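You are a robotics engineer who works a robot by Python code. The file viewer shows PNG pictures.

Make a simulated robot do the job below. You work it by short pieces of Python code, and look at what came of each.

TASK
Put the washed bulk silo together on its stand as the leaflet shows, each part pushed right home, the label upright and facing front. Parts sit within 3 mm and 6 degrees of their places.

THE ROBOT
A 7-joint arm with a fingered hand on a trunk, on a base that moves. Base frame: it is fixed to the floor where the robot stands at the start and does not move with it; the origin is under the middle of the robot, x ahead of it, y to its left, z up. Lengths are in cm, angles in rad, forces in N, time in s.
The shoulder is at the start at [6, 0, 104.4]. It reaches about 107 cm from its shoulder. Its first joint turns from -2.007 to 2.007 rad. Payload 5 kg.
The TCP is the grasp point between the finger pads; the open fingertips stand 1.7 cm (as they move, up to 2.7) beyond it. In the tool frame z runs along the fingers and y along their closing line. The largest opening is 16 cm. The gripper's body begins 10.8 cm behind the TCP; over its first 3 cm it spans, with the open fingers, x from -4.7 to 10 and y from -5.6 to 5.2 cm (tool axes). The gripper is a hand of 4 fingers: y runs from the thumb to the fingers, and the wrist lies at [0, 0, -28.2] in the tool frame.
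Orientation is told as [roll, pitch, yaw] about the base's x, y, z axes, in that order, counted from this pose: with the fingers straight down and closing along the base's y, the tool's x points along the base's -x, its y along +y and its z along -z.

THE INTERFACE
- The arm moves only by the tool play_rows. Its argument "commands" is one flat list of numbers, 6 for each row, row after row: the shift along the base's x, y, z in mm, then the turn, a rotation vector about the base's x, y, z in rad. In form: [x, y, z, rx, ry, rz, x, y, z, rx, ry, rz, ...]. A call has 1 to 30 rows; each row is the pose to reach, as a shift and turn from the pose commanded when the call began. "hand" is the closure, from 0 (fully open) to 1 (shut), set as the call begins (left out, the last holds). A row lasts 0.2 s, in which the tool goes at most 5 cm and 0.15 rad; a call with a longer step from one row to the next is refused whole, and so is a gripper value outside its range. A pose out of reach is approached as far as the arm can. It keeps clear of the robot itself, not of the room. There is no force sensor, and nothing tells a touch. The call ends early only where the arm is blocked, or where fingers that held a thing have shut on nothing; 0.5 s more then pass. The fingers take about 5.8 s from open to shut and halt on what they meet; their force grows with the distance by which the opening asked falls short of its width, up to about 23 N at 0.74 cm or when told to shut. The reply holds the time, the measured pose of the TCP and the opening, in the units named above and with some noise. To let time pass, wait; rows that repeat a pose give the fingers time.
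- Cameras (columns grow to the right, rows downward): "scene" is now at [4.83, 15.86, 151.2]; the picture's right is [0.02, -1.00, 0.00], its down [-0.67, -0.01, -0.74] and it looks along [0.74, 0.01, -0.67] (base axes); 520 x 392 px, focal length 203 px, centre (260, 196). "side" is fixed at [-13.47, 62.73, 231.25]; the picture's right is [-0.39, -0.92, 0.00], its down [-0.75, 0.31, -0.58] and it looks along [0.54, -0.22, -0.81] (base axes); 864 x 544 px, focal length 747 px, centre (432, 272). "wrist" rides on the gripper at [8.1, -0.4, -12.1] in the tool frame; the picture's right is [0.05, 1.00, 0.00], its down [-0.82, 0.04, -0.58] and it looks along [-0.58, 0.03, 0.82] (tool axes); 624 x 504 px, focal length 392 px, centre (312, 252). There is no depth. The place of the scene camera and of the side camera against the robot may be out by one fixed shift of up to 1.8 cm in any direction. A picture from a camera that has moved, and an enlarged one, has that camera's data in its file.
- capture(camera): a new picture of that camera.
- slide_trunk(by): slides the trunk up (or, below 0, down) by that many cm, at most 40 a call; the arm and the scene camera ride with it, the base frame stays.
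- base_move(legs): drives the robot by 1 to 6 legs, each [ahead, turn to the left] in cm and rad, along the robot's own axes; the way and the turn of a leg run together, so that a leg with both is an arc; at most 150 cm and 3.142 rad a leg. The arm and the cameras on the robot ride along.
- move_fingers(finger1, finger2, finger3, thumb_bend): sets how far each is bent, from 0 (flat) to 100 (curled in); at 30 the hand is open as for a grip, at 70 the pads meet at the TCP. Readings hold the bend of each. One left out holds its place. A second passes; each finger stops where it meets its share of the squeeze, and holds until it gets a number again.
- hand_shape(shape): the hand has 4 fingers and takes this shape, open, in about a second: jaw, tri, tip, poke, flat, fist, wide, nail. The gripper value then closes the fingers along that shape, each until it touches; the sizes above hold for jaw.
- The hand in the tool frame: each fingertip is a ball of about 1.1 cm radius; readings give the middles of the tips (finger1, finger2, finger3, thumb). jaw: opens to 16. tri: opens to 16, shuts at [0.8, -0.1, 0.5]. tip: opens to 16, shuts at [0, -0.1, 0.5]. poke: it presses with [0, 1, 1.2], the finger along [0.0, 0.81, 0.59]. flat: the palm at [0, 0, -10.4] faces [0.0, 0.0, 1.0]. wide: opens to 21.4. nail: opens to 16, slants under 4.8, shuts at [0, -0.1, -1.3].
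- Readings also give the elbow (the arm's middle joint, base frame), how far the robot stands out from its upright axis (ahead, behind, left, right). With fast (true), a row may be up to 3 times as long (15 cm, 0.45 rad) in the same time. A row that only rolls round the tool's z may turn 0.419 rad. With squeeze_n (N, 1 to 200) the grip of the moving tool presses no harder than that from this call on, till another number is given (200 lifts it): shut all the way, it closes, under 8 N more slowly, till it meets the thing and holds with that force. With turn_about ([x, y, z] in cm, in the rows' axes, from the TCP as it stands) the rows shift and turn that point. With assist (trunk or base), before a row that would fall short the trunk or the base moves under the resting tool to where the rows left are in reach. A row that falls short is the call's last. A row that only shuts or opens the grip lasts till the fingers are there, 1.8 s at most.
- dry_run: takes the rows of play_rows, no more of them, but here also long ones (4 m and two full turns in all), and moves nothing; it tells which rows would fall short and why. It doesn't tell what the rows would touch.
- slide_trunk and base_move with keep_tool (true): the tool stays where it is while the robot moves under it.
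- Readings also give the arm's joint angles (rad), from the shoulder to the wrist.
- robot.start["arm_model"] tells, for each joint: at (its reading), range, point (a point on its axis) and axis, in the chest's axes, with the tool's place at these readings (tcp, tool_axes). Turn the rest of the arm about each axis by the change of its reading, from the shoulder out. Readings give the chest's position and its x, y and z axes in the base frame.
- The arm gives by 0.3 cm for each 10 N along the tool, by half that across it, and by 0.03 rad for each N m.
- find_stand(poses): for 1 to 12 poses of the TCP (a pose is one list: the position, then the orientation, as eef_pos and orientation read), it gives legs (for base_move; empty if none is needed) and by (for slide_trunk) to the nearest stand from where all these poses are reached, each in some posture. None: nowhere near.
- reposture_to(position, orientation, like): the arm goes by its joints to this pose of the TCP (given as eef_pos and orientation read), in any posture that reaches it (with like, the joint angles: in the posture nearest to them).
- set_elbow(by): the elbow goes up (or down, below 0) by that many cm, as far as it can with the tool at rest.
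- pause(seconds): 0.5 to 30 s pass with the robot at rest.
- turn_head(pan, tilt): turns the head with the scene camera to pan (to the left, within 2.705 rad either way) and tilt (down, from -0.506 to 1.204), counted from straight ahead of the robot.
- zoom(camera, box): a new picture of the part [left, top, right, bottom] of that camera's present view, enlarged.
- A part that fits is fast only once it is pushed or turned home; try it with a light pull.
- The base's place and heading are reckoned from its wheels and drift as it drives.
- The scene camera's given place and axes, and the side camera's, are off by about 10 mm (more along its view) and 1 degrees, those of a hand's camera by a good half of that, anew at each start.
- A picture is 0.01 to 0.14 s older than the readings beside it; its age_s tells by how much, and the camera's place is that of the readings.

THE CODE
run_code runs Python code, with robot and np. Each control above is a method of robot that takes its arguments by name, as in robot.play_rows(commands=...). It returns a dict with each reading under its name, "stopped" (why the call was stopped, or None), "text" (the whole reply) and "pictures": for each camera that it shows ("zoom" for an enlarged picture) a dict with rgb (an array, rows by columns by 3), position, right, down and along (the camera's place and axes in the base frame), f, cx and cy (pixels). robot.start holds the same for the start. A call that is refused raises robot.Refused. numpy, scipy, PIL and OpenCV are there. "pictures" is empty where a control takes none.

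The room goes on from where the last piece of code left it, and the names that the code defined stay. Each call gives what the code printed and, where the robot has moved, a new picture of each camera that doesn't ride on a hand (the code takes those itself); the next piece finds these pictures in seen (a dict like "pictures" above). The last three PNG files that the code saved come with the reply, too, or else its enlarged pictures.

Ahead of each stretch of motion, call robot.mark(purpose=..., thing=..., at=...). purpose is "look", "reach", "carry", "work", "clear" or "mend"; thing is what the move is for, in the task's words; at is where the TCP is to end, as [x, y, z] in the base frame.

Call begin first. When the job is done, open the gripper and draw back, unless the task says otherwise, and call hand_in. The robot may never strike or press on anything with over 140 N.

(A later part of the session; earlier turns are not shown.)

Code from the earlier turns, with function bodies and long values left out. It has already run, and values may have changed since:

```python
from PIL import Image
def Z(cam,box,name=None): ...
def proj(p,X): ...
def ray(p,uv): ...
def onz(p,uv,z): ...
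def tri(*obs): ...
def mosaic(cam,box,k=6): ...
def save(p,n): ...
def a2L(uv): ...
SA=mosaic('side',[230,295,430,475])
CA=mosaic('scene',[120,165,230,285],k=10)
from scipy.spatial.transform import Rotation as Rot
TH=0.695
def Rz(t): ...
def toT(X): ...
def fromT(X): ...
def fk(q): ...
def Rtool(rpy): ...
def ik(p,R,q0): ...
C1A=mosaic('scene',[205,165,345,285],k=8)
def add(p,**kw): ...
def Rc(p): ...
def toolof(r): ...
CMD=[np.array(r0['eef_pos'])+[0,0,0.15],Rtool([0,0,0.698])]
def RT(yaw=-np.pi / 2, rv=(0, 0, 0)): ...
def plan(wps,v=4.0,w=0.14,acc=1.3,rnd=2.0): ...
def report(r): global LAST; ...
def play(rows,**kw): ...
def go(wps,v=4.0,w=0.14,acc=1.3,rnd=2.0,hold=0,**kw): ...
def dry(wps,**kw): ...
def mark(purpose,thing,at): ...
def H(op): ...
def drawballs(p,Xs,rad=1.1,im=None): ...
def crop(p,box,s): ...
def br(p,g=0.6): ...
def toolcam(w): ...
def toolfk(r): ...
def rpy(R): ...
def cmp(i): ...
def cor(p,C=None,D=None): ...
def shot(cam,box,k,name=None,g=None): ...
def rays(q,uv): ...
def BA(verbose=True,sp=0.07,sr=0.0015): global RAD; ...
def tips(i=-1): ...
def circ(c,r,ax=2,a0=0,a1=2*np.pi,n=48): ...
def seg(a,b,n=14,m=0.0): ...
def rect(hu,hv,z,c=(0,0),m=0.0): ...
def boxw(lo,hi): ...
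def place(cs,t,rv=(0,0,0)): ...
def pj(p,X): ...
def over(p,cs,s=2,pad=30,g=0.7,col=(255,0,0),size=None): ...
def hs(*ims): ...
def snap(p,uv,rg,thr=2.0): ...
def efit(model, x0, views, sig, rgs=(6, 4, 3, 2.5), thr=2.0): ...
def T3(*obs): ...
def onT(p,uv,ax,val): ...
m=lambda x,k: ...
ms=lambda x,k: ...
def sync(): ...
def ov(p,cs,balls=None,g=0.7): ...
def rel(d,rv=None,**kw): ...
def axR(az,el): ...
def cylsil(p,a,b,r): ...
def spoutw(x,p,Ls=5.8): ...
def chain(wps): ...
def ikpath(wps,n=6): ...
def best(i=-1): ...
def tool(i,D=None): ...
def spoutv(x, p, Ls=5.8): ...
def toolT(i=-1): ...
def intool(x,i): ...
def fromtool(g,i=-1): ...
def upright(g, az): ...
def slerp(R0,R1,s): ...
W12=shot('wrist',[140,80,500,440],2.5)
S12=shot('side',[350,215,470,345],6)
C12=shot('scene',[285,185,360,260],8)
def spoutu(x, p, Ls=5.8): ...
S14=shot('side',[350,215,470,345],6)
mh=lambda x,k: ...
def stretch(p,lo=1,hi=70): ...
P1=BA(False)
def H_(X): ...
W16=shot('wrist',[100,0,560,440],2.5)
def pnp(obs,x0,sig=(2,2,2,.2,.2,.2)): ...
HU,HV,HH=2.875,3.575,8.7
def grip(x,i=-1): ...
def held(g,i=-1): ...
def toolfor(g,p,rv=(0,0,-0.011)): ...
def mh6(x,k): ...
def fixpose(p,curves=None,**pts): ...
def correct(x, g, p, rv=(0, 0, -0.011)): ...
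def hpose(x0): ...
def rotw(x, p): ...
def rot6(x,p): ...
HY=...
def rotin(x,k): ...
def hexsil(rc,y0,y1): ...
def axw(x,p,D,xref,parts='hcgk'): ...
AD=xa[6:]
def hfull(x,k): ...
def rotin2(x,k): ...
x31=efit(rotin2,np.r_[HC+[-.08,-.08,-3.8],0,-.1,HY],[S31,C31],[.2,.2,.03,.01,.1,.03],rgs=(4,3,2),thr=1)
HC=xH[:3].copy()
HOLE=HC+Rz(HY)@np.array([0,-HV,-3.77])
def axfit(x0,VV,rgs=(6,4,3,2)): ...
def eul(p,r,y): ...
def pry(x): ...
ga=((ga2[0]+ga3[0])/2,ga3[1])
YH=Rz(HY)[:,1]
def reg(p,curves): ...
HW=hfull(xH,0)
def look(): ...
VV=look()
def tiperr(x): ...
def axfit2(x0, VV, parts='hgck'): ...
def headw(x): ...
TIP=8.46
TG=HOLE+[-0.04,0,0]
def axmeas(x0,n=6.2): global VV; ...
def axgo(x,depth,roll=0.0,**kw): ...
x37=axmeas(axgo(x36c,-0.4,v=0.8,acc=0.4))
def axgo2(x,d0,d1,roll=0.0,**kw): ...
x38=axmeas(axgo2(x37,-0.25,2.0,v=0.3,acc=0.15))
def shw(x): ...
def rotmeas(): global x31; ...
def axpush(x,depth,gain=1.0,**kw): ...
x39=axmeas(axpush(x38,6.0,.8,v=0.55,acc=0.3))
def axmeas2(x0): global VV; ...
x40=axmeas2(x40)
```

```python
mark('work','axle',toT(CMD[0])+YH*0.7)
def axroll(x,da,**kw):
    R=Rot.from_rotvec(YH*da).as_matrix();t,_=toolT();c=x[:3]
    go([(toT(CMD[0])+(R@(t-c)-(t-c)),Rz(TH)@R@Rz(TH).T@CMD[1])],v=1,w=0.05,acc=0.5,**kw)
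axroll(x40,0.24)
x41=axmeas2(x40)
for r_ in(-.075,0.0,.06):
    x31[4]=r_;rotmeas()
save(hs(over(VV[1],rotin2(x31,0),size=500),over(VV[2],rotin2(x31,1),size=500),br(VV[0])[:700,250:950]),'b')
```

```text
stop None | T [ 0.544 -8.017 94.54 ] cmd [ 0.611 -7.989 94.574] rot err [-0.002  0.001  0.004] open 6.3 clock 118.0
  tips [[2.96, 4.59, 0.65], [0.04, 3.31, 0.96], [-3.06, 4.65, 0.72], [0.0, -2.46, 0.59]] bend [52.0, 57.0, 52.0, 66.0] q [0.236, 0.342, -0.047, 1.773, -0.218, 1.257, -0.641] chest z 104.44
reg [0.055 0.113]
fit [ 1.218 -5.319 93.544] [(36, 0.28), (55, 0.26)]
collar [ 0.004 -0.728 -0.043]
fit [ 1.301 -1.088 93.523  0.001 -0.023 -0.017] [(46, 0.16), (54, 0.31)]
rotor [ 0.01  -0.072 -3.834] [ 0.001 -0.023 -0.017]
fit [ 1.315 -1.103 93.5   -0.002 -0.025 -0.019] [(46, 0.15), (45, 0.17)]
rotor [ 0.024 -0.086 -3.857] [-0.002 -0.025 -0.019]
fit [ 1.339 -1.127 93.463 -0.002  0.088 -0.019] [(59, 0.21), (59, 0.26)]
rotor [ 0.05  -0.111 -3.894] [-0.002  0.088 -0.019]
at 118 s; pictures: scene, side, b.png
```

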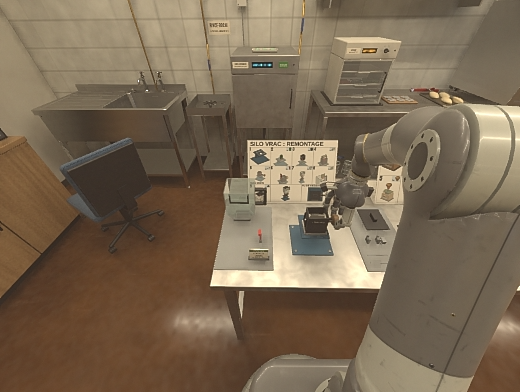

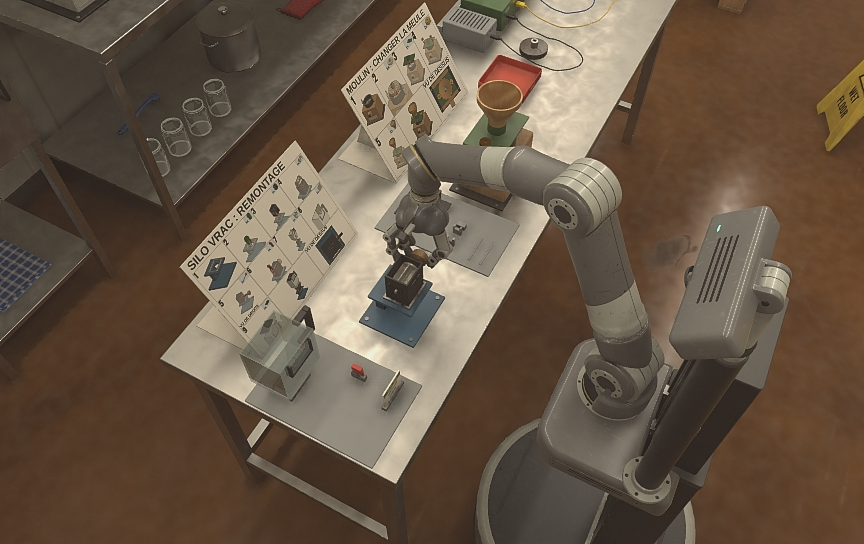

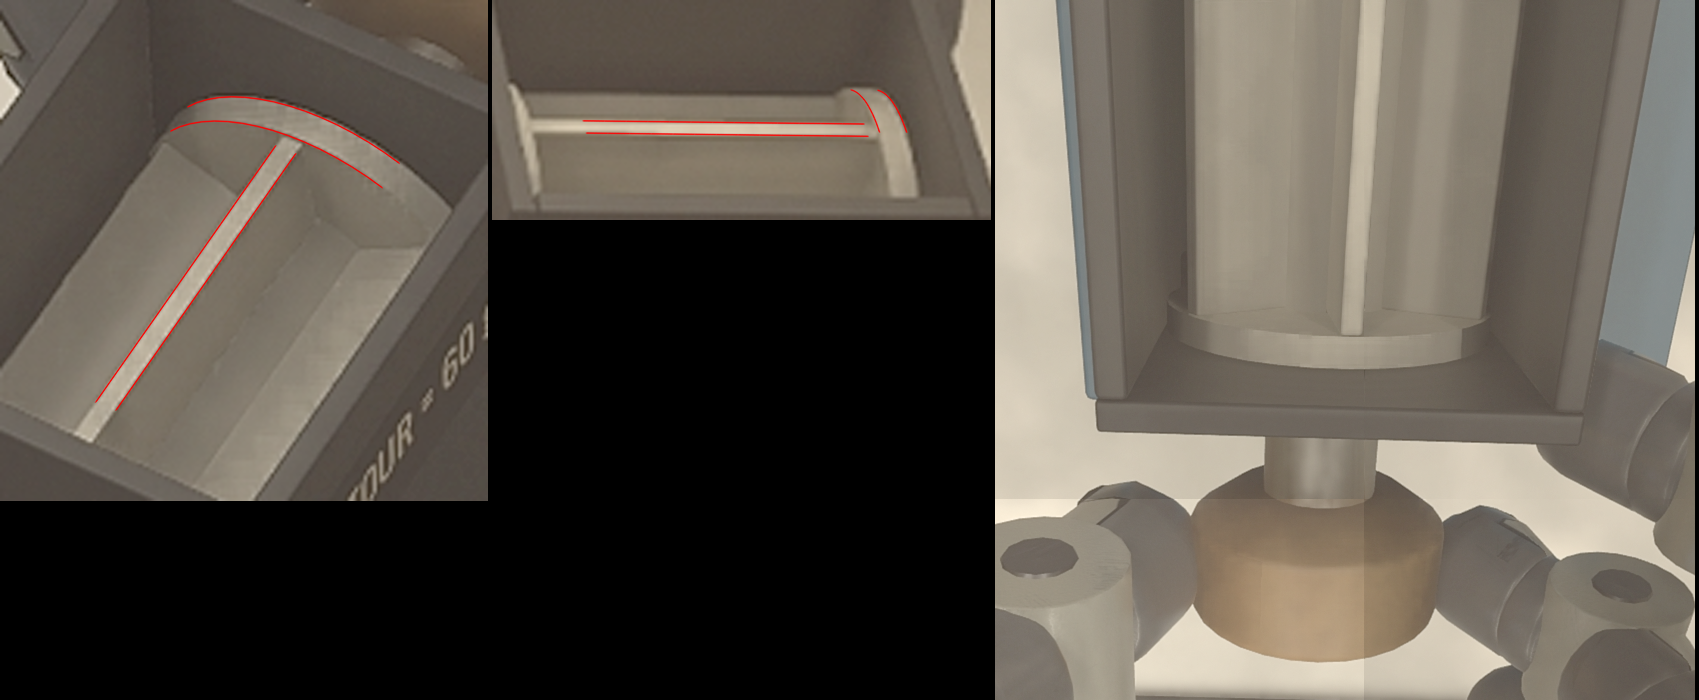

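```python
axroll(x41,-0.25)
x42=axmeas2(x40)
def rotmeas():
    global x31
    out=[]
    import io,contextlib
    for r_ in(-.15,-.1,-.05,0,.05,.1):
        with contextlib.redirect_stdout(io.StringIO()):
            x=efit(rotin2,np.r_[HC+[0,-.06,-3.8],0,r_,HY],VV[1:],[.2,.2,.03,.01,.1,.03],rgs=(3,2,2),thr=1)
        n=sum(snap(p,pj(p,c),2,3)[2].sum() for k,p in enumerate(VV[1:]) for c in rotin2(x,k));out.append((n,x))
    n,x31=max(out,key=lambda o:o[0]);print('rotor',n,(x31[:3]-HC)@Rz(HY),x31[3:])
rotmeas()
save(hs(over(VV[1],rotin2(x31,0),size=500),over(VV[2],rotin2(x31,1),size=500),br(VV[0])[:700,250:950]),'b')
```

```text
stop None | T [ 0.388 -8.095 94.16 ] cmd [ 0.377 -7.984 94.36 ] rot err [-0.001  0.003  0.004] open 6.3 clock 119.7
  tips [[2.96, 4.59, 0.65], [0.04, 3.31, 0.96], [-3.06, 4.65, 0.72], [0.0, -2.46, 0.59]] bend [52.0, 57.0, 52.0, 66.0] q [0.29, 0.202, -0.026, 2.002, 0.023, 0.885, -0.675] chest z 104.44
reg [ 0.044 -0.121]
fit [ 1.248 -5.311 93.47 ] [(30, 0.37), (54, 0.32)]
collar [ 0.034 -0.721 -0.116]
rotor 90 [ 0.027  0.013 -3.79 ] [ 0.003  0.049 -0.025]
at 120 s; pictures: scene, side, b.png
```

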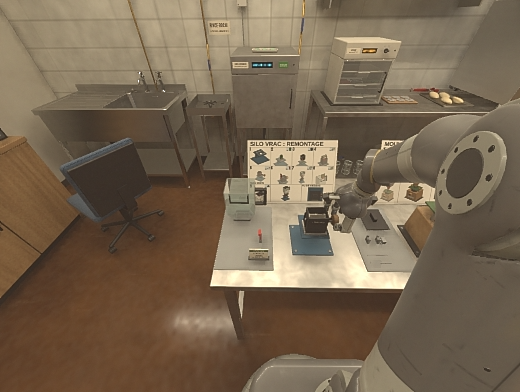

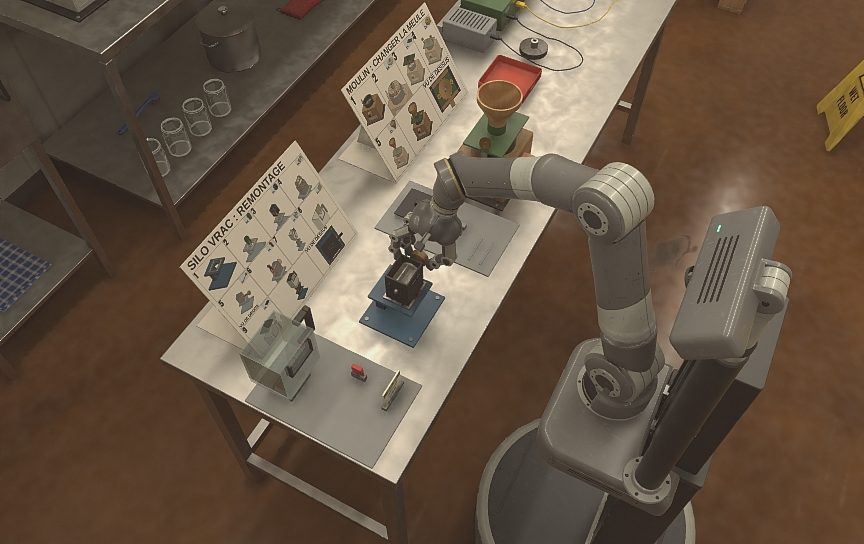

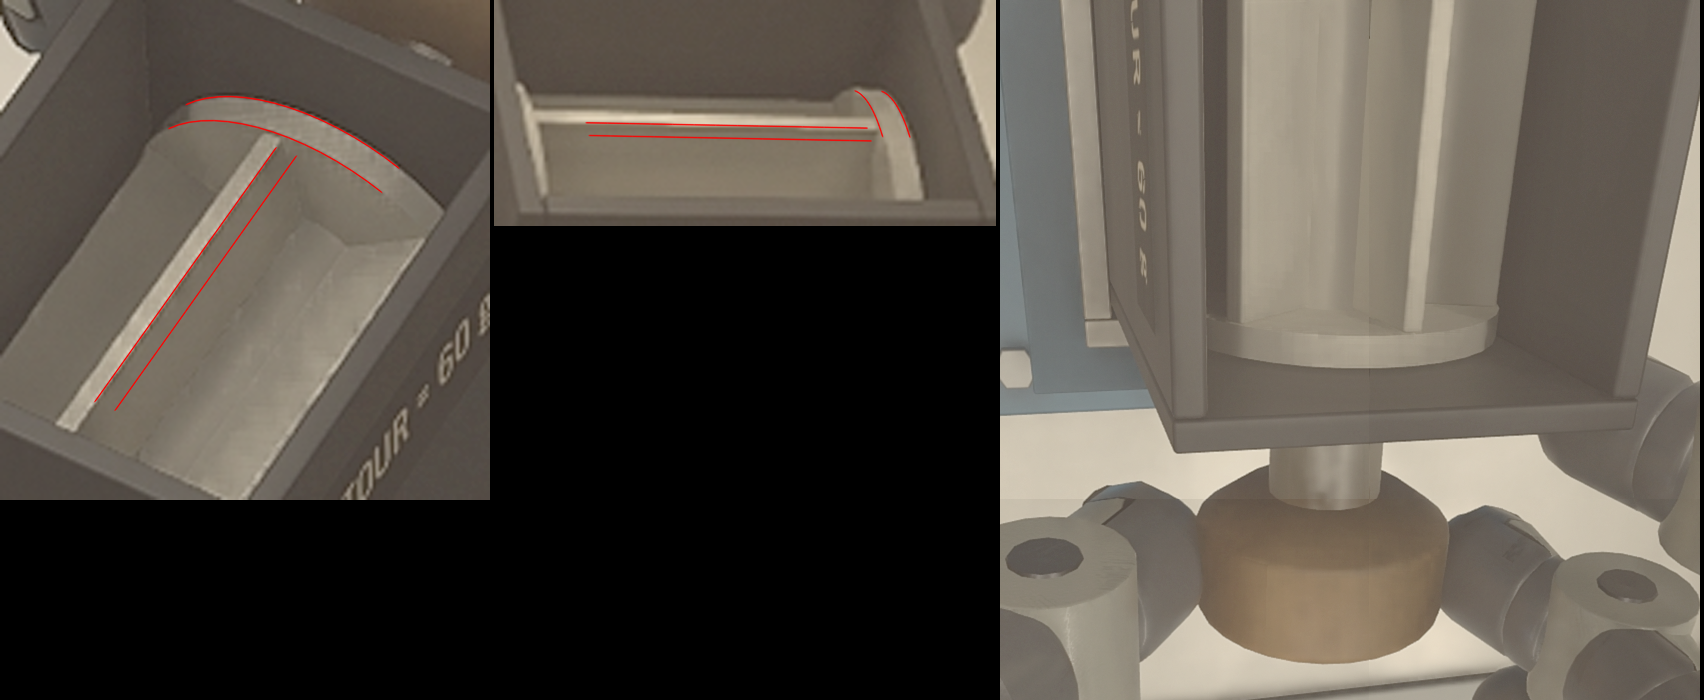

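```python
p0=toT(CMD[0])
go([p0+[0,0.15,0.17],p0+YH*1.0+[0,0,0.17]],v=0.2,acc=0.15,rnd=0,hold=1)
x43=axmeas2(np.r_[HOLE,x40[3:]])
def rotmeas():
    global x31
    out=[]
    import io,contextlib
    for r_ in np.arange(-.25,.31,.05):
        with contextlib.redirect_stdout(io.StringIO()):
            x=efit(rotin2,np.r_[HC+[0,-.03,-3.8],0,r_,HY],VV[1:],[.2,.2,.03,.01,.1,.03],rgs=(3,2,2),thr=1)
        n=sum(snap(p,pj(p,c),2,3)[2].sum() for k,p in enumerate(VV[1:]) for c in rotin2(x,k));out.append((n,x))
    n,x31=max(out,key=lambda o:o[0]);print('rotor',n,(x31[:3]-HC)@Rz(HY),x31[3:])
rotmeas()
save(hs(br(crop(VV[1],[60,280,380,650],2.5)),br(crop(VV[2],[50,130,400,400],2)),br(VV[0])[:700,350:850]),'b')
```

```text
stop None | T [ 0.427 -7.033 94.44 ] cmd [ 0.395 -6.985 94.53 ] rot err [-0.003  0.003  0.003] open 6.28 clock 121.6
  tips [[2.95, 4.75, 0.52], [-0.04, 3.52, 1.05], [-3.06, 4.65, 0.72], [0.0, -2.46, 0.59]] bend [52.0, 57.0, 52.0, 66.0] q [0.274, 0.188, -0.021, 2.011, 0.012, 0.881, -0.648] chest z 104.37
reg [-0.037 -0.036]
fit [ 1.266 -4.62  93.626] [(27, 0.35), (43, 0.49)]
collar [ 0.039 -0.029  0.039]
rotor 116 [ 0.055  0.097 -3.809] [-0.006  0.148 -0.015]
at 122 s; pictures: scene, side
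```

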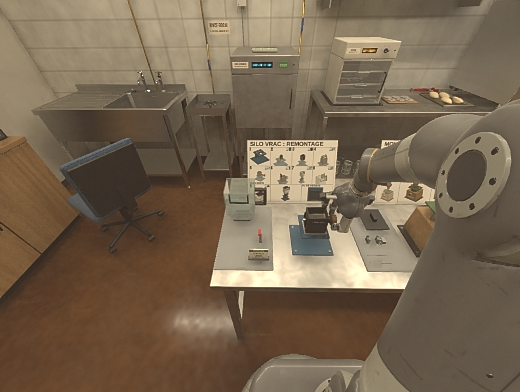

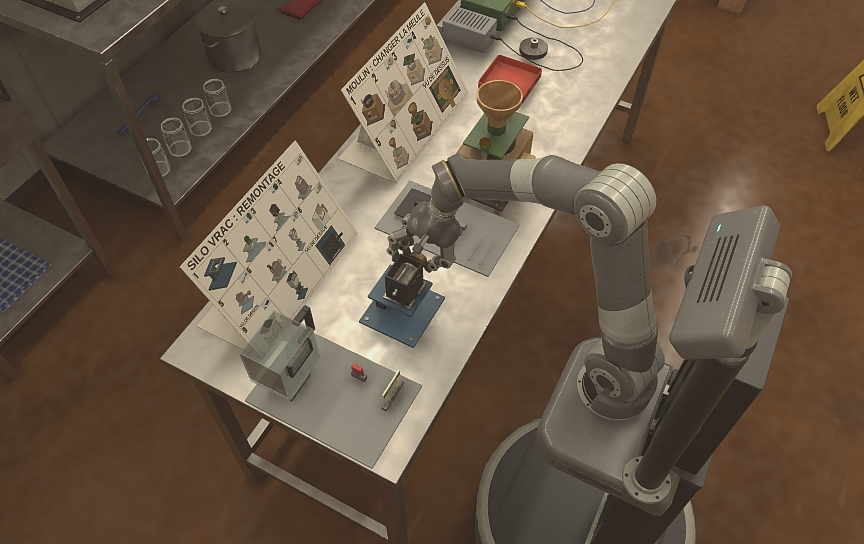

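```python
_n=[0]
def save(p,n='p'):
    _n[0]+=1;Image.fromarray(p['rgb'] if isinstance(p,dict) else p).save(f'{n}{_n[0]}.png')
VV=look()
save(hs(ov(crop(VV[1],[60,280,380,650],2.5),headw(x43)),br(crop(VV[2],[50,130,400,400],2.5))),'b');save(br(VV[0]),'a')
```

```text
reg [-0.033 -0.027]
at 122 s; pictures: b1.png, a2.png
```

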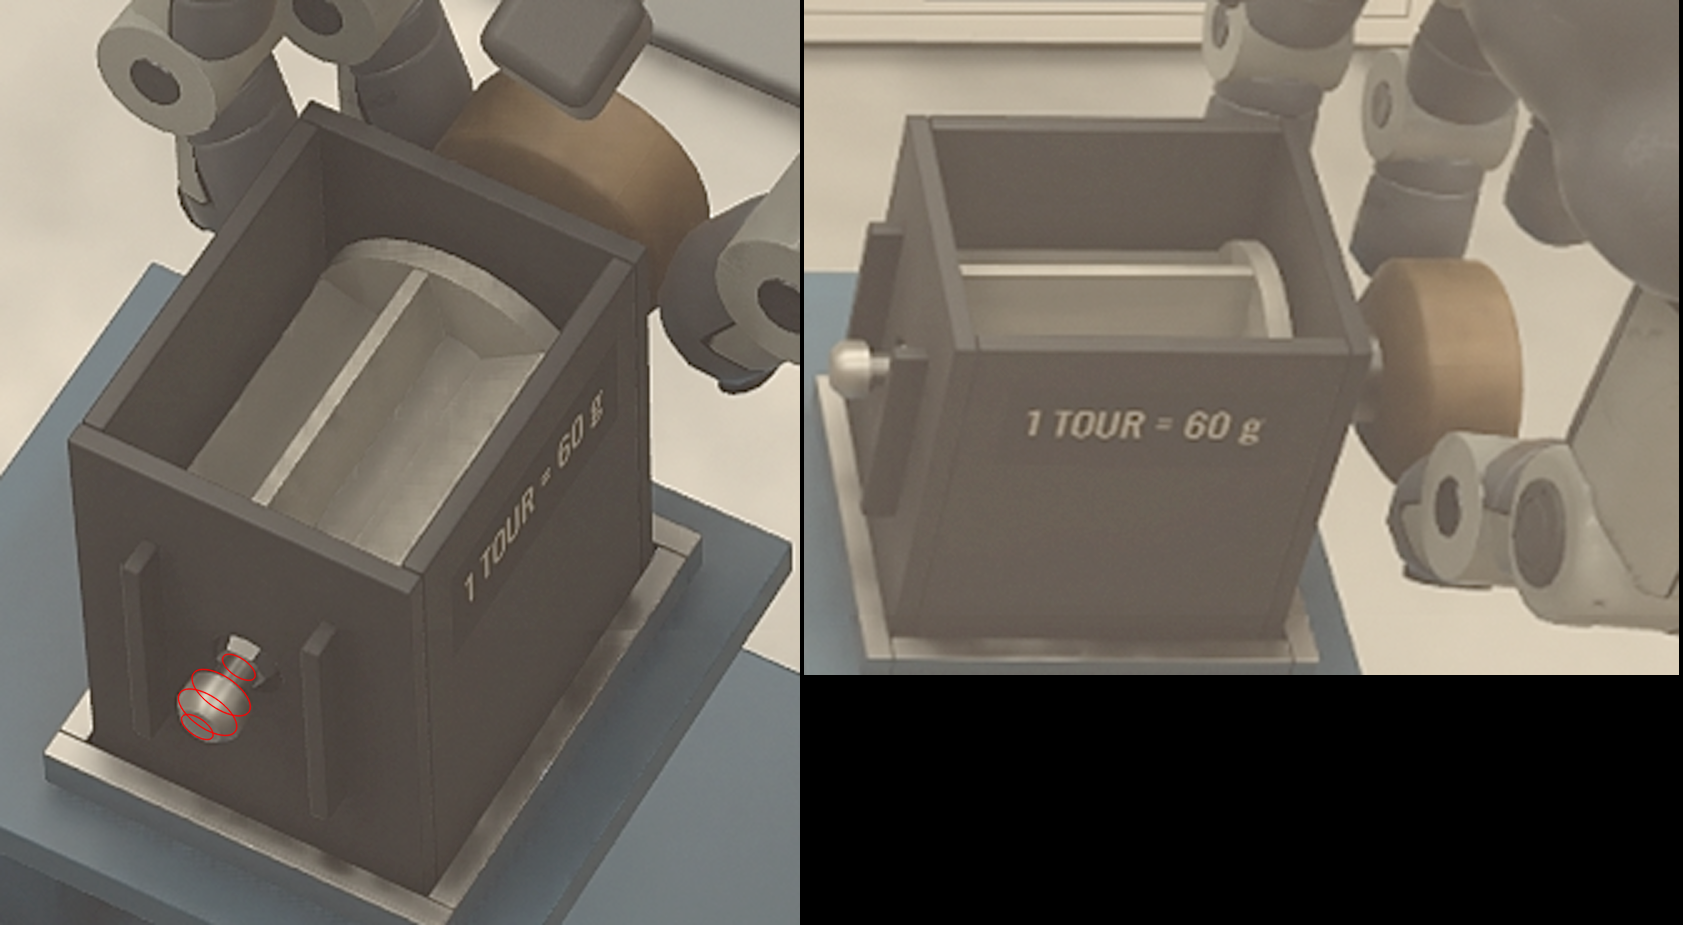

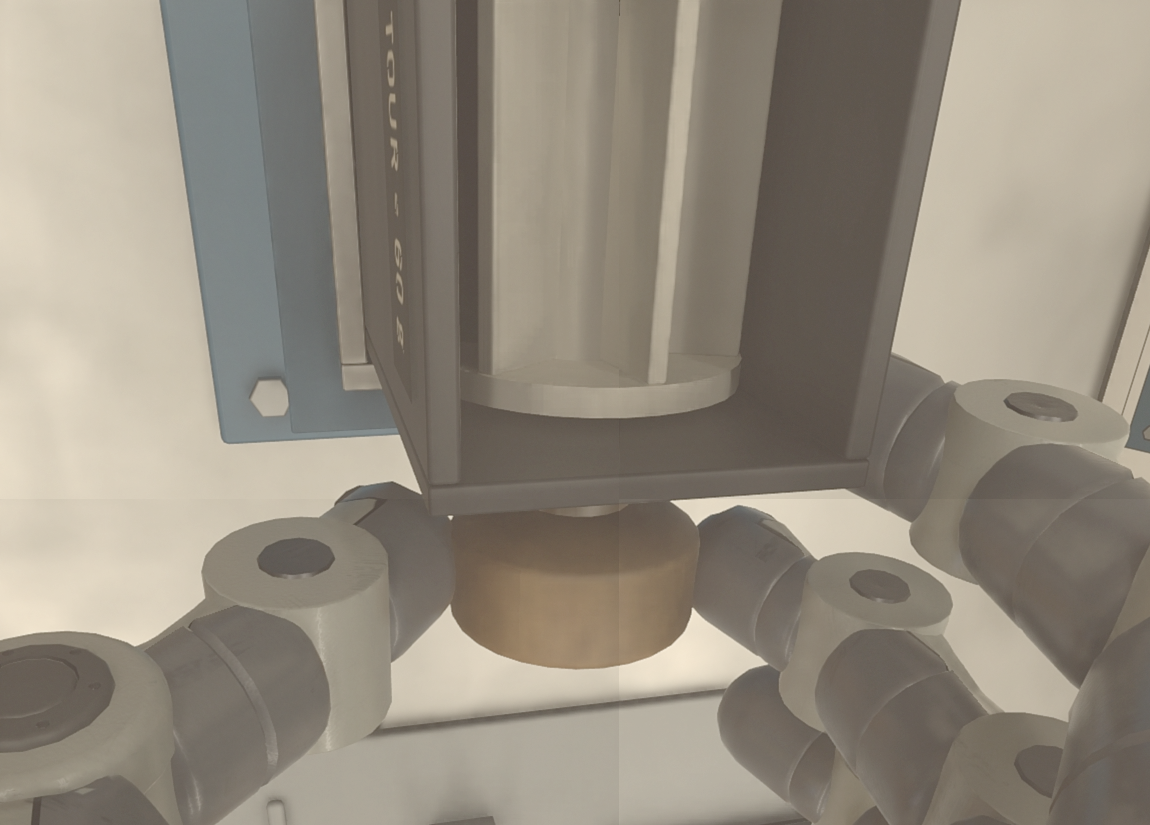

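```python
def headmeas(x0):
    def mdl(x,k):
        p=VV[k+1];c=x[:3];o=toT(cor(p)['position'])-x0[:3];a=np.arctan2(o[2],o[0])
        return place([circ((0,7.85,0),.5,1,a-1.4,a+1.4,12),circ((0,8.22,0),.5,1,a+1.7,a+4.6,12)][:(2 if k==0 else 1)],c,(0,0,HY))+[q[::3] for q in cylsil(p,c+YH*7.85,c+YH*8.22,.5)]
    x=efit(mdl,x0[:3],VV[1:],[.1,.5,.1],rgs=(5,3,2));print('by head',(x-HOLE)@Rz(HY));return x
headmeas(np.r_[HOLE])
rel(-YH*0.45,v=0.25,acc=0.2)
x44=axmeas2(np.r_[HOLE-YH*.15,x40[3:]]);headmeas(x44)
save(hs(br(crop(VV[1],[60,280,380,650],2.5)),br(VV[0])[:700,350:850]),'b')
```

```text
fit [ 1.284 -4.628 93.501] [(30, 0.46), (21, 0.39)]
by head [ 0.058 -0.037 -0.086]
stop None | T [ 0.409 -7.305 94.39 ] cmd [ 0.387 -7.434 94.53 ] rot err [-0.001  0.004  0.007] open 6.28 clock 122.4
  tips [[2.95, 4.75, 0.52], [-0.04, 3.52, 1.05], [-3.06, 4.65, 0.72], [0.0, -2.46, 0.59]] bend [52.0, 57.0, 52.0, 66.0] q [0.279, 0.194, -0.023, 2.005, 0.017, 0.887, -0.658] chest z 104.37
reg [-0.274 -0.036]
fit [ 1.291 -4.759 93.579] [(27, 0.38), (46, 0.59)]
collar [ 0.066 -0.168 -0.008]
fit [ 1.29  -4.781 93.492] [(30, 0.44), (17, 0.36)]
by head [ 0.066 -0.189 -0.095]
at 123 s; pictures: scene, side, b3.png
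```

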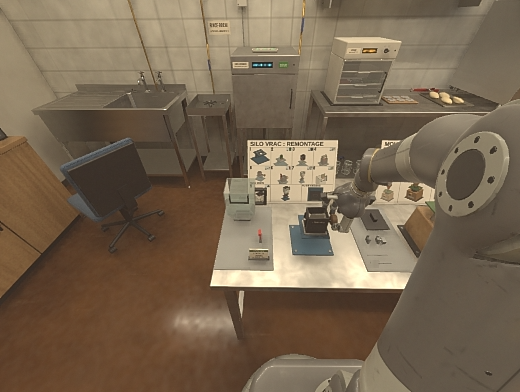

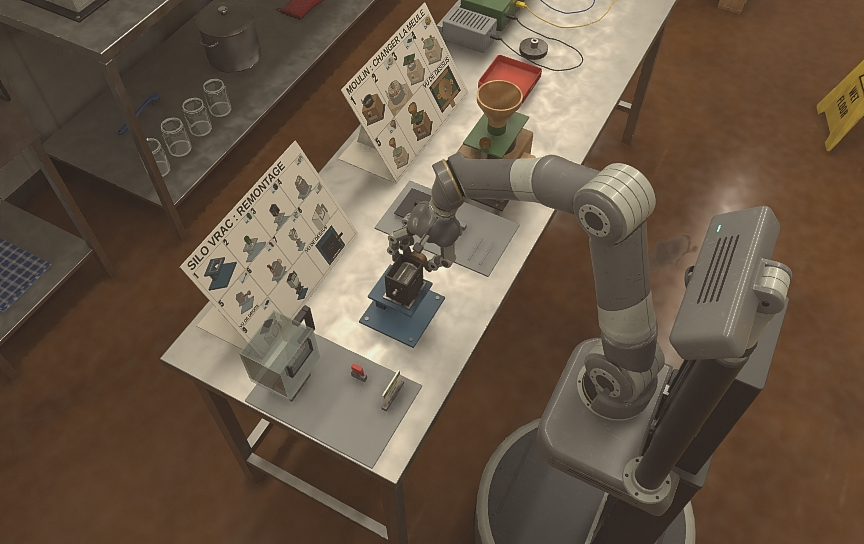

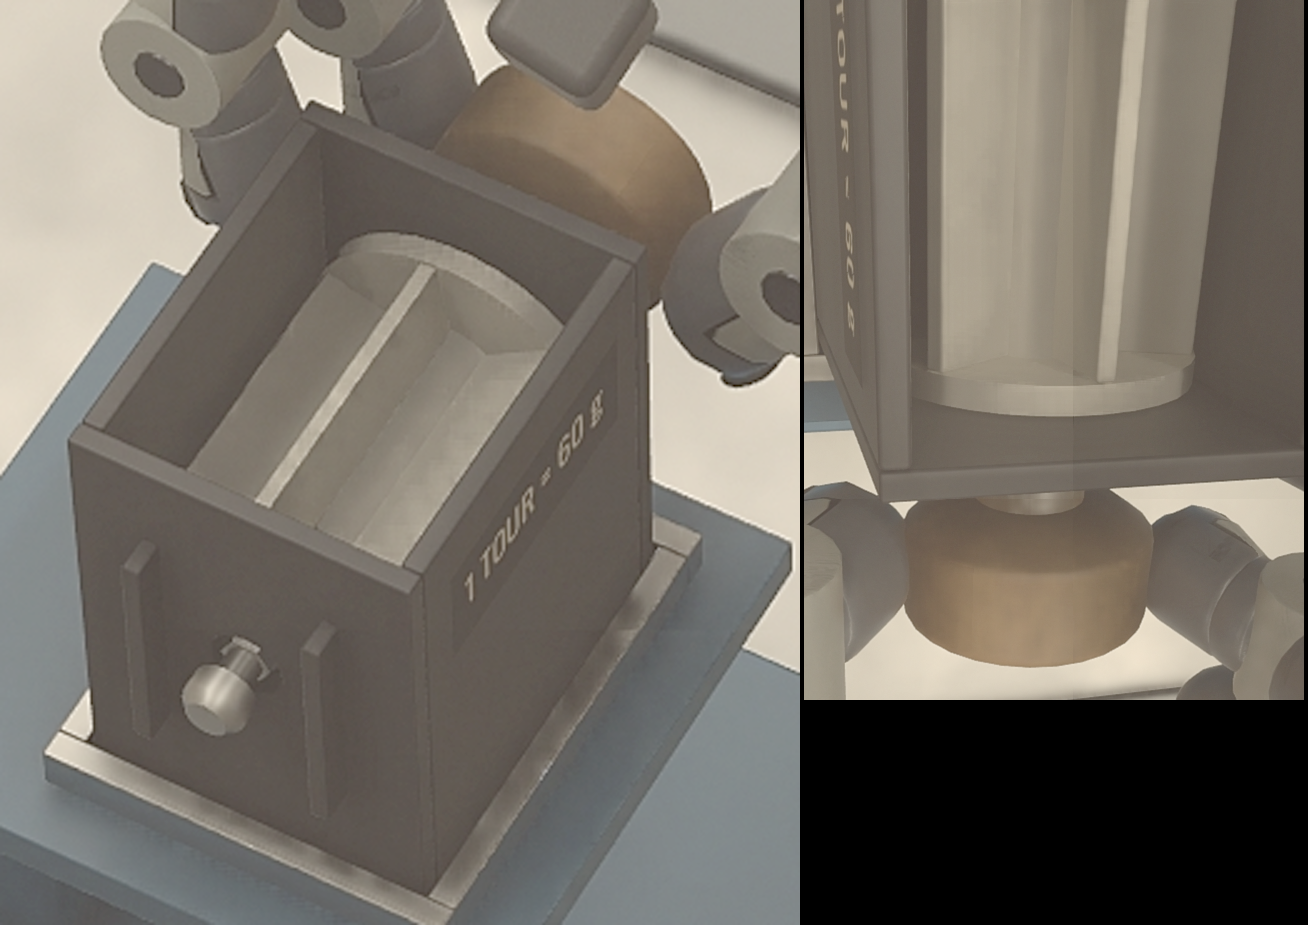

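```python
report(robot.move_fingers(finger1=45))
R=Rot.from_rotvec(YH*-0.075).as_matrix();t,_=toolT();c=HOLE;p1=toT(CMD[0])+(R@(t-c)-(t-c));R1=Rz(TH)@R@Rz(TH).T@CMD[1]
go([(p1+YH*.1,R1),(p1+YH*.55,R1)],v=0.2,w=0.03,acc=0.15,rnd=0,hold=1)
x45=axmeas2(np.r_[HOLE,x40[3:]]);headmeas(x45);rotmeas()
save(hs(br(crop(VV[1],[60,280,380,650],2.5)),br(VV[0])[:700,350:850]),'b')
save(hs(br(crop(SA,[710,395,840,535],5)),br(crop(C1A,[405,500,480,635],5)),br(crop(CA,[670,465,780,610],4.5))),'c')
save(hs(br(crop(W12,[0,150,120,335],4)),br(crop(W16,[660,790,840,960],4))),'d')
```

```text
stop None | T [ 0.405 -7.341 94.4  ] cmd [ 0.387 -7.434 94.53 ] rot err [-0.001  0.006  0.003] open 7.35 clock 123.4
  tips [[3.06, 5.76, 0.57], [-0.04, 3.52, 1.05], [-3.06, 4.65, 0.72], [0.0, -2.46, 0.59]] bend [46.0, 57.0, 52.0, 66.0] q [0.279, 0.194, -0.023, 2.005, 0.017, 0.887, -0.658] chest z 104.37
stop None | T [ 0.29  -7.167 94.31 ] cmd [ 0.335 -6.883 94.468] rot err [-0.001 -0.002 -0.   ] open 7.41 clock 125.1
  tips [[2.98, 5.91, 0.56], [-0.04, 3.52, 1.05], [-3.06, 4.65, 0.72], [0.0, -2.46, 0.59]] bend [46.0, 57.0, 52.0, 66.0] q [0.297, 0.15, -0.01, 2.082, 0.119, 0.764, -0.695] chest z 104.37
reg [-0.14  0.17]
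fit [ 1.245 -4.619 93.578] [(26, 0.61), (43, 0.53)]
collar [ 0.018 -0.029 -0.009]
fit [ 1.252 -4.629 93.568] [(29, 0.47), (20, 0.2)]
by head [ 0.025 -0.038 -0.019]
rotor 112 [ 0.022 -0.037 -3.808] [-0.    -0.081 -0.019]
at 125 s; pictures: scene, side, b4.png, c5.png, d6.png
```

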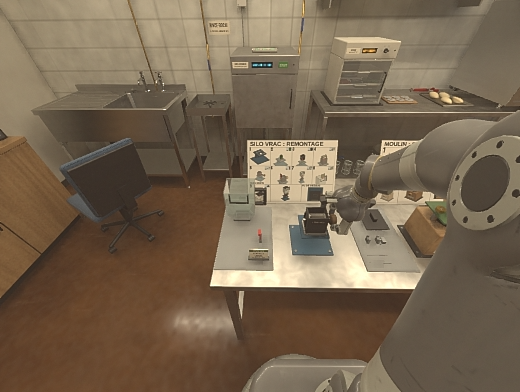

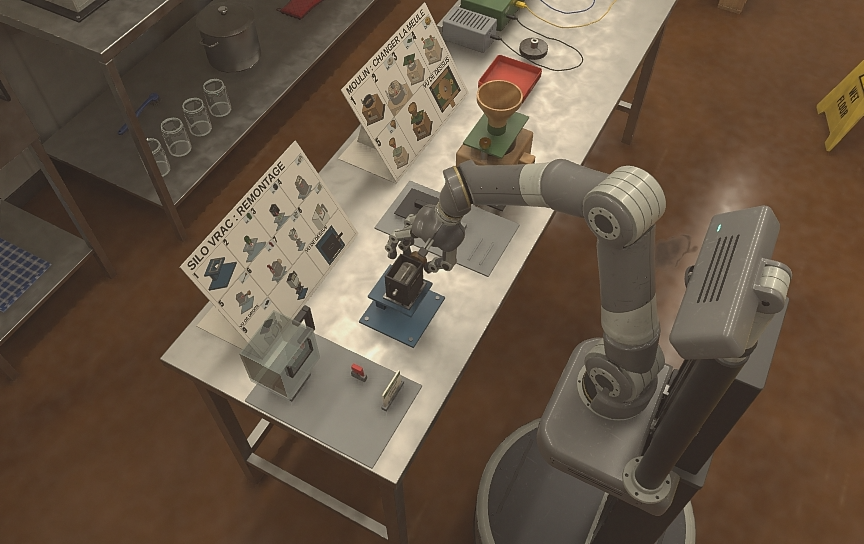

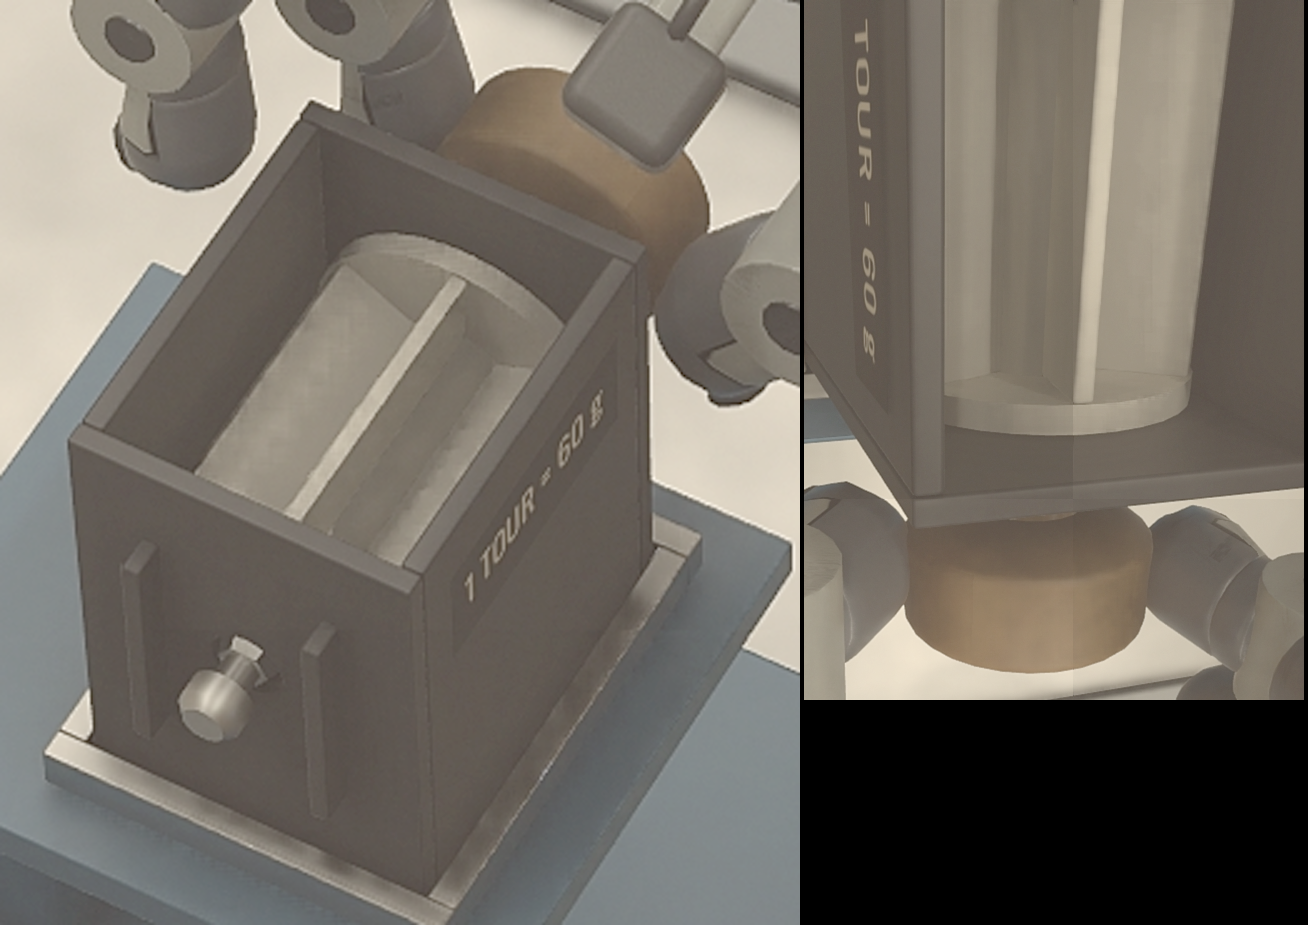

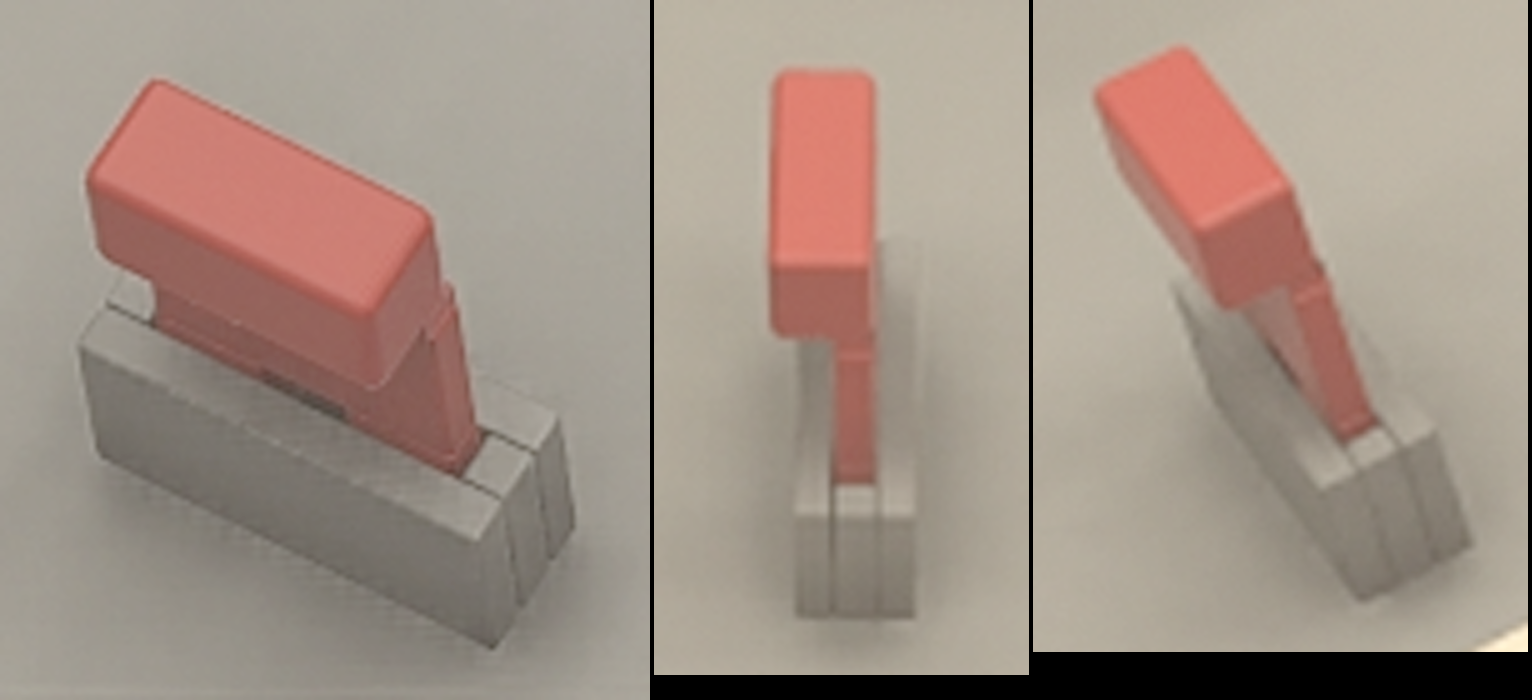

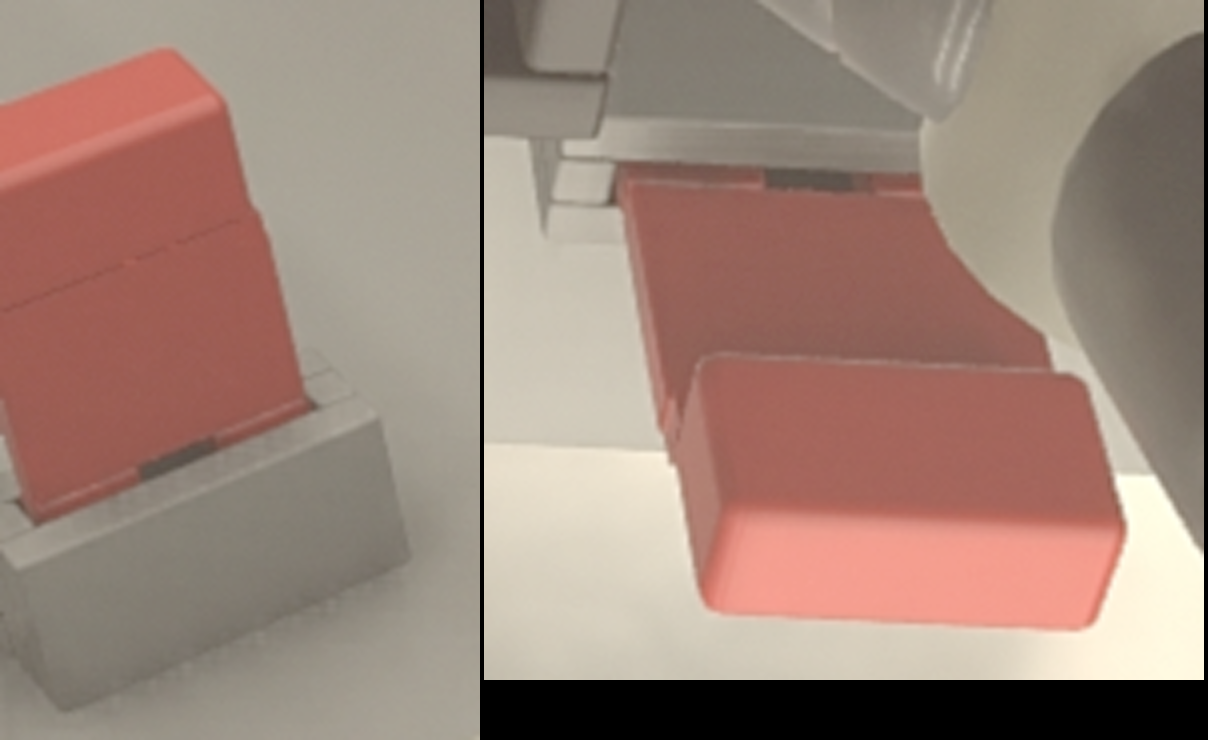

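```python
mark('clear','axle',toT(CMD[0])+[0,-1,9])
report(robot.move_fingers(finger2=53,thumb_bend=56))
x46=axmeas2(np.r_[HOLE,x40[3:]]);headmeas(x46);rotmeas()
def intoolX(X,i): t,R=toolT(i);return (X-t)@R
def ontoolx(p,uv,xv):
    t,R=toolT(p['i']);o,d=ray(cor(p),uv);o=(toT(o)-t)@R;d=d@Rz(TH)@R;return o+d*(xv-o[0])/d[0]
print('f1@56 PIP',intoolX(T3((S12,(404,122)),(C12,(449,160)))[0],S12['i']),'DIP',intoolX(T3((S12,(312,185)),(C12,(353,146)))[0],S12['i']))
print('thumb MP',intoolX(T3((S12,(516,417)),(C12,(294,368)))[0],S12['i']),'IP',intoolX(T3((S12,(410,414)),(C12,(247,313)))[0],S12['i']))
print('f2@67',ontoolx(S14,(411,236),1.3),ontoolx(S14,(333,309),1.2))
for k in('hopFL','hopBL','hopBR'):print(k,toT(P1[k]))
k1=crop(SA,[710,395,840,535],5);k2=crop(C1A,[405,500,480,635],5);k3=crop(CA,[670,465,780,610],4.5);k4=crop(W12,[0,150,120,335],4);k5=crop(W16,[660,790,840,960],4)
K=dict(topBL=[(k1,(84,182)),(k2,(119,70)),(k3,(58,92)),(k5,(645,521))],topBR=[(k1,(156,75)),(k2,(220,70)),(k3,(153,42)),(k5,(613,631)),(k4,(224,100))],
topFL=[(k1,(369,317)),(k2,(116,262)),(k3,(168,230)),(k5,(242,508))],topFR=[(k1,(434,210)),(k2,(219,262)),(k3,(260,182)),(k5,(217,612))],
headbFL=[(k1,(376,391)),(k2,(118,337)),(k3,(193,313)),(k5,(217,353))],
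bladeFLtop=[(k1,(432,335)),(k2,(181,355)),(k3,(266,303))],bladeFRtop=[(k1,(457,306)),(k2,(220,355)),(k3,(300,287))],
slotL_F=[(k1,(346,408)),(k5,(281,188))],slotL_B=[(k1,(262,370)),(k5,(390,192))],slotR_F=[(k4,(137,467))],
bladeFLlow=[(k1,(455,464)),(k5,(143,181)),(k3,(309,432))],holdFL=[(k1,(479,541)),(k2,(141,516)),(k3,(290,489))],holdFR=[(k1,(558,414)),(k2,(261,516)),(k3,(405,430)),(k4,(15,572))],holdFLb=[(k1,(497,648)),(k2,(143,616)),(k3,(332,601))])
for n,o in K.items():
    if len(o)>1: print(n,*T3(*o))
```

```text
stop None | T [ 0.359 -6.912 94.47 ] cmd [ 0.335 -6.883 94.468] rot err [ 0.001 -0.002  0.005] open 8.74 clock 126.4
  tips [[3.0, 6.0, 0.58], [-0.01, 4.4, 0.95], [-3.06, 4.65, 0.72], [0.0, -3.78, 0.38]] bend [45.0, 53.0, 52.0, 58.0] q [0.297, 0.15, -0.009, 2.084, 0.119, 0.766, -0.695] chest z 104.37
reg [-0.049  0.133]
fit [ 1.164 -4.686 93.396] [(41, 0.26), (64, 0.51)]
collar [-0.062 -0.097 -0.191]
fit [ 1.281 -4.763 93.39 ] [(28, 0.6), (16, 0.45)]
by head [ 0.056 -0.172 -0.197]
rotor 107 [-0.067 -0.092 -3.79 ] [ 0.005 -0.115 -0.023]
f1@56 PIP [ 4.161  6.448 -5.377] DIP [ 4.073  5.526 -1.331]
thumb MP [ 1.472 -5.646 -5.06 ] IP [ 1.139 -3.555 -1.482]
f2@67 [ 1.3    5.215 -4.915] [ 1.2    3.626 -1.102]
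hopFL [10.205 33.872 98.763]
hopBL [20.035 33.809 98.841]
hopBR [19.952 21.832 98.685]
topBL [ 3.136 20.339 85.81 ] [0.02, 0.01, 0.01, 0.02]
topBR [ 3.16  19.322 85.805] [0.02, 0.02, 0.03, 0.02, 0.02]
topFL [ 0.71  20.334 85.846] [0.02, 0.01, 0.02, 0.03]
topFR [ 0.732 19.348 85.833] [0.03, 0.03, 0.03, 0.04]
headbFL [ 0.738 20.337 84.654] [0.03, 0.03, 0.02, 0.03]
bladeFLtop [ 0.702 19.679 84.402] [0.04, 0.03, 0.01]
bladeFRtop [ 0.715 19.322 84.35 ] [0.01, 0.01, 0.01]
slotL_F [ 1.553 19.725 82.667] [0.02, 0.02]
slotL_B [ 2.278 19.742 82.673] [0.01, 0.01]
bladeFLlow [ 0.618 19.711 82.618] [0.03, 0.02, 0.01]
holdFL [ 0.211 20.122 82.415] [0.01, 0.02, 0.02]
holdFR [ 0.237 18.913 82.377] [0.01, 0.02, 0.01, 0.0]
holdFLb [ 0.199 20.109 80.723] [0.01, 0.02, 0.01]
at 126 s; pictures: scene, side, 877_zoom.png, 878_zoom.png, 879_zoom.png
```

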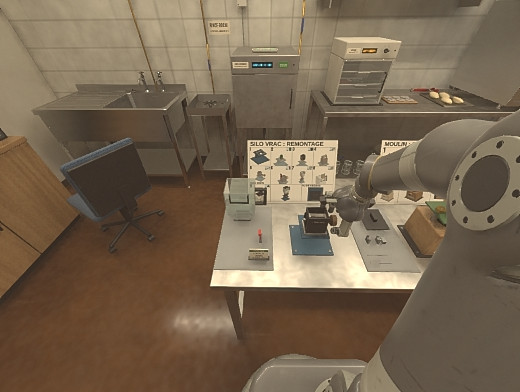

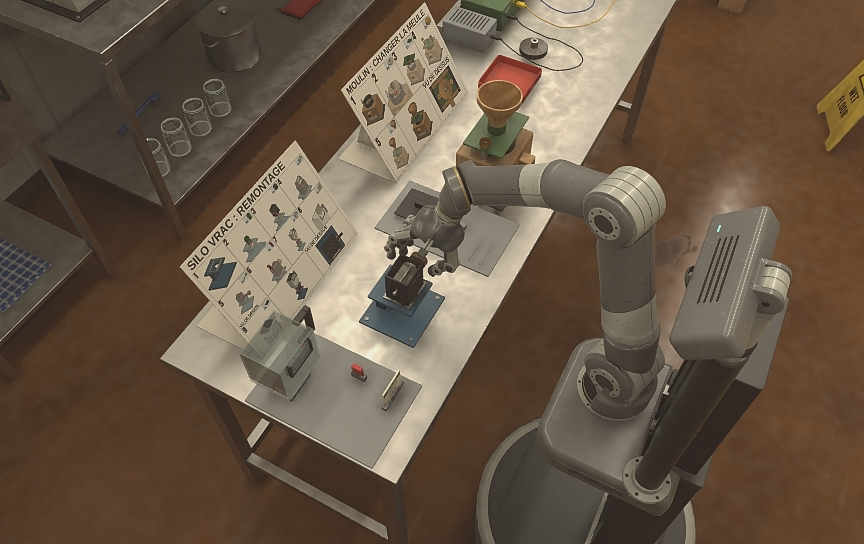

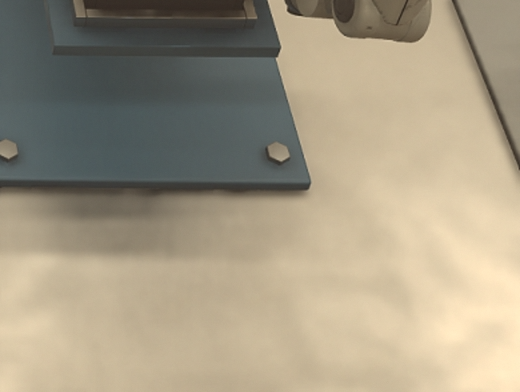

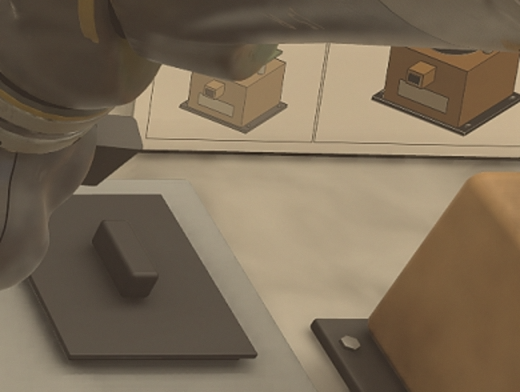

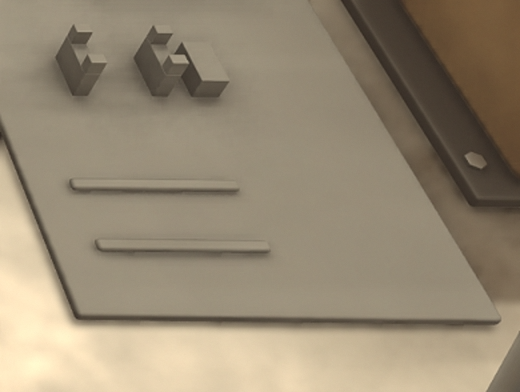

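```python
x46=axmeas2(x46);hx=headmeas(x46);rotmeas()
xh_=np.r_[hx,0,0,HY]
cs_=[]
for p in VV[1:]:
    u,v=pj(p,hx+7.8*YH);cs_.append(crop(p,[u-40,v-40,u+40,v+40],8))
save(hs(*[ov(c,headw(xh_)+place([circ((0,HV,-3.77),.6,1)],HC,(0,0,HY))) for c in cs_]),'a')
save(hs(over(VV[2],axw(x46,VV[2],AD,x46),size=900),br(VV[0])[:800,150:1100]),'b')
```

```text
reg [-0.02   0.122]
fit [ 1.167 -4.69  93.388] [(41, 0.25), (64, 0.51)]
collar [-0.059 -0.1   -0.199]
fit [ 1.286 -4.764 93.379] [(28, 0.57), (16, 0.54)]
by head [ 0.061 -0.173 -0.208]
rotor 105 [-0.071 -0.092 -3.79 ] [ 0.005 -0.113 -0.023]
at 126 s; pictures: a7.png, b8.png
```

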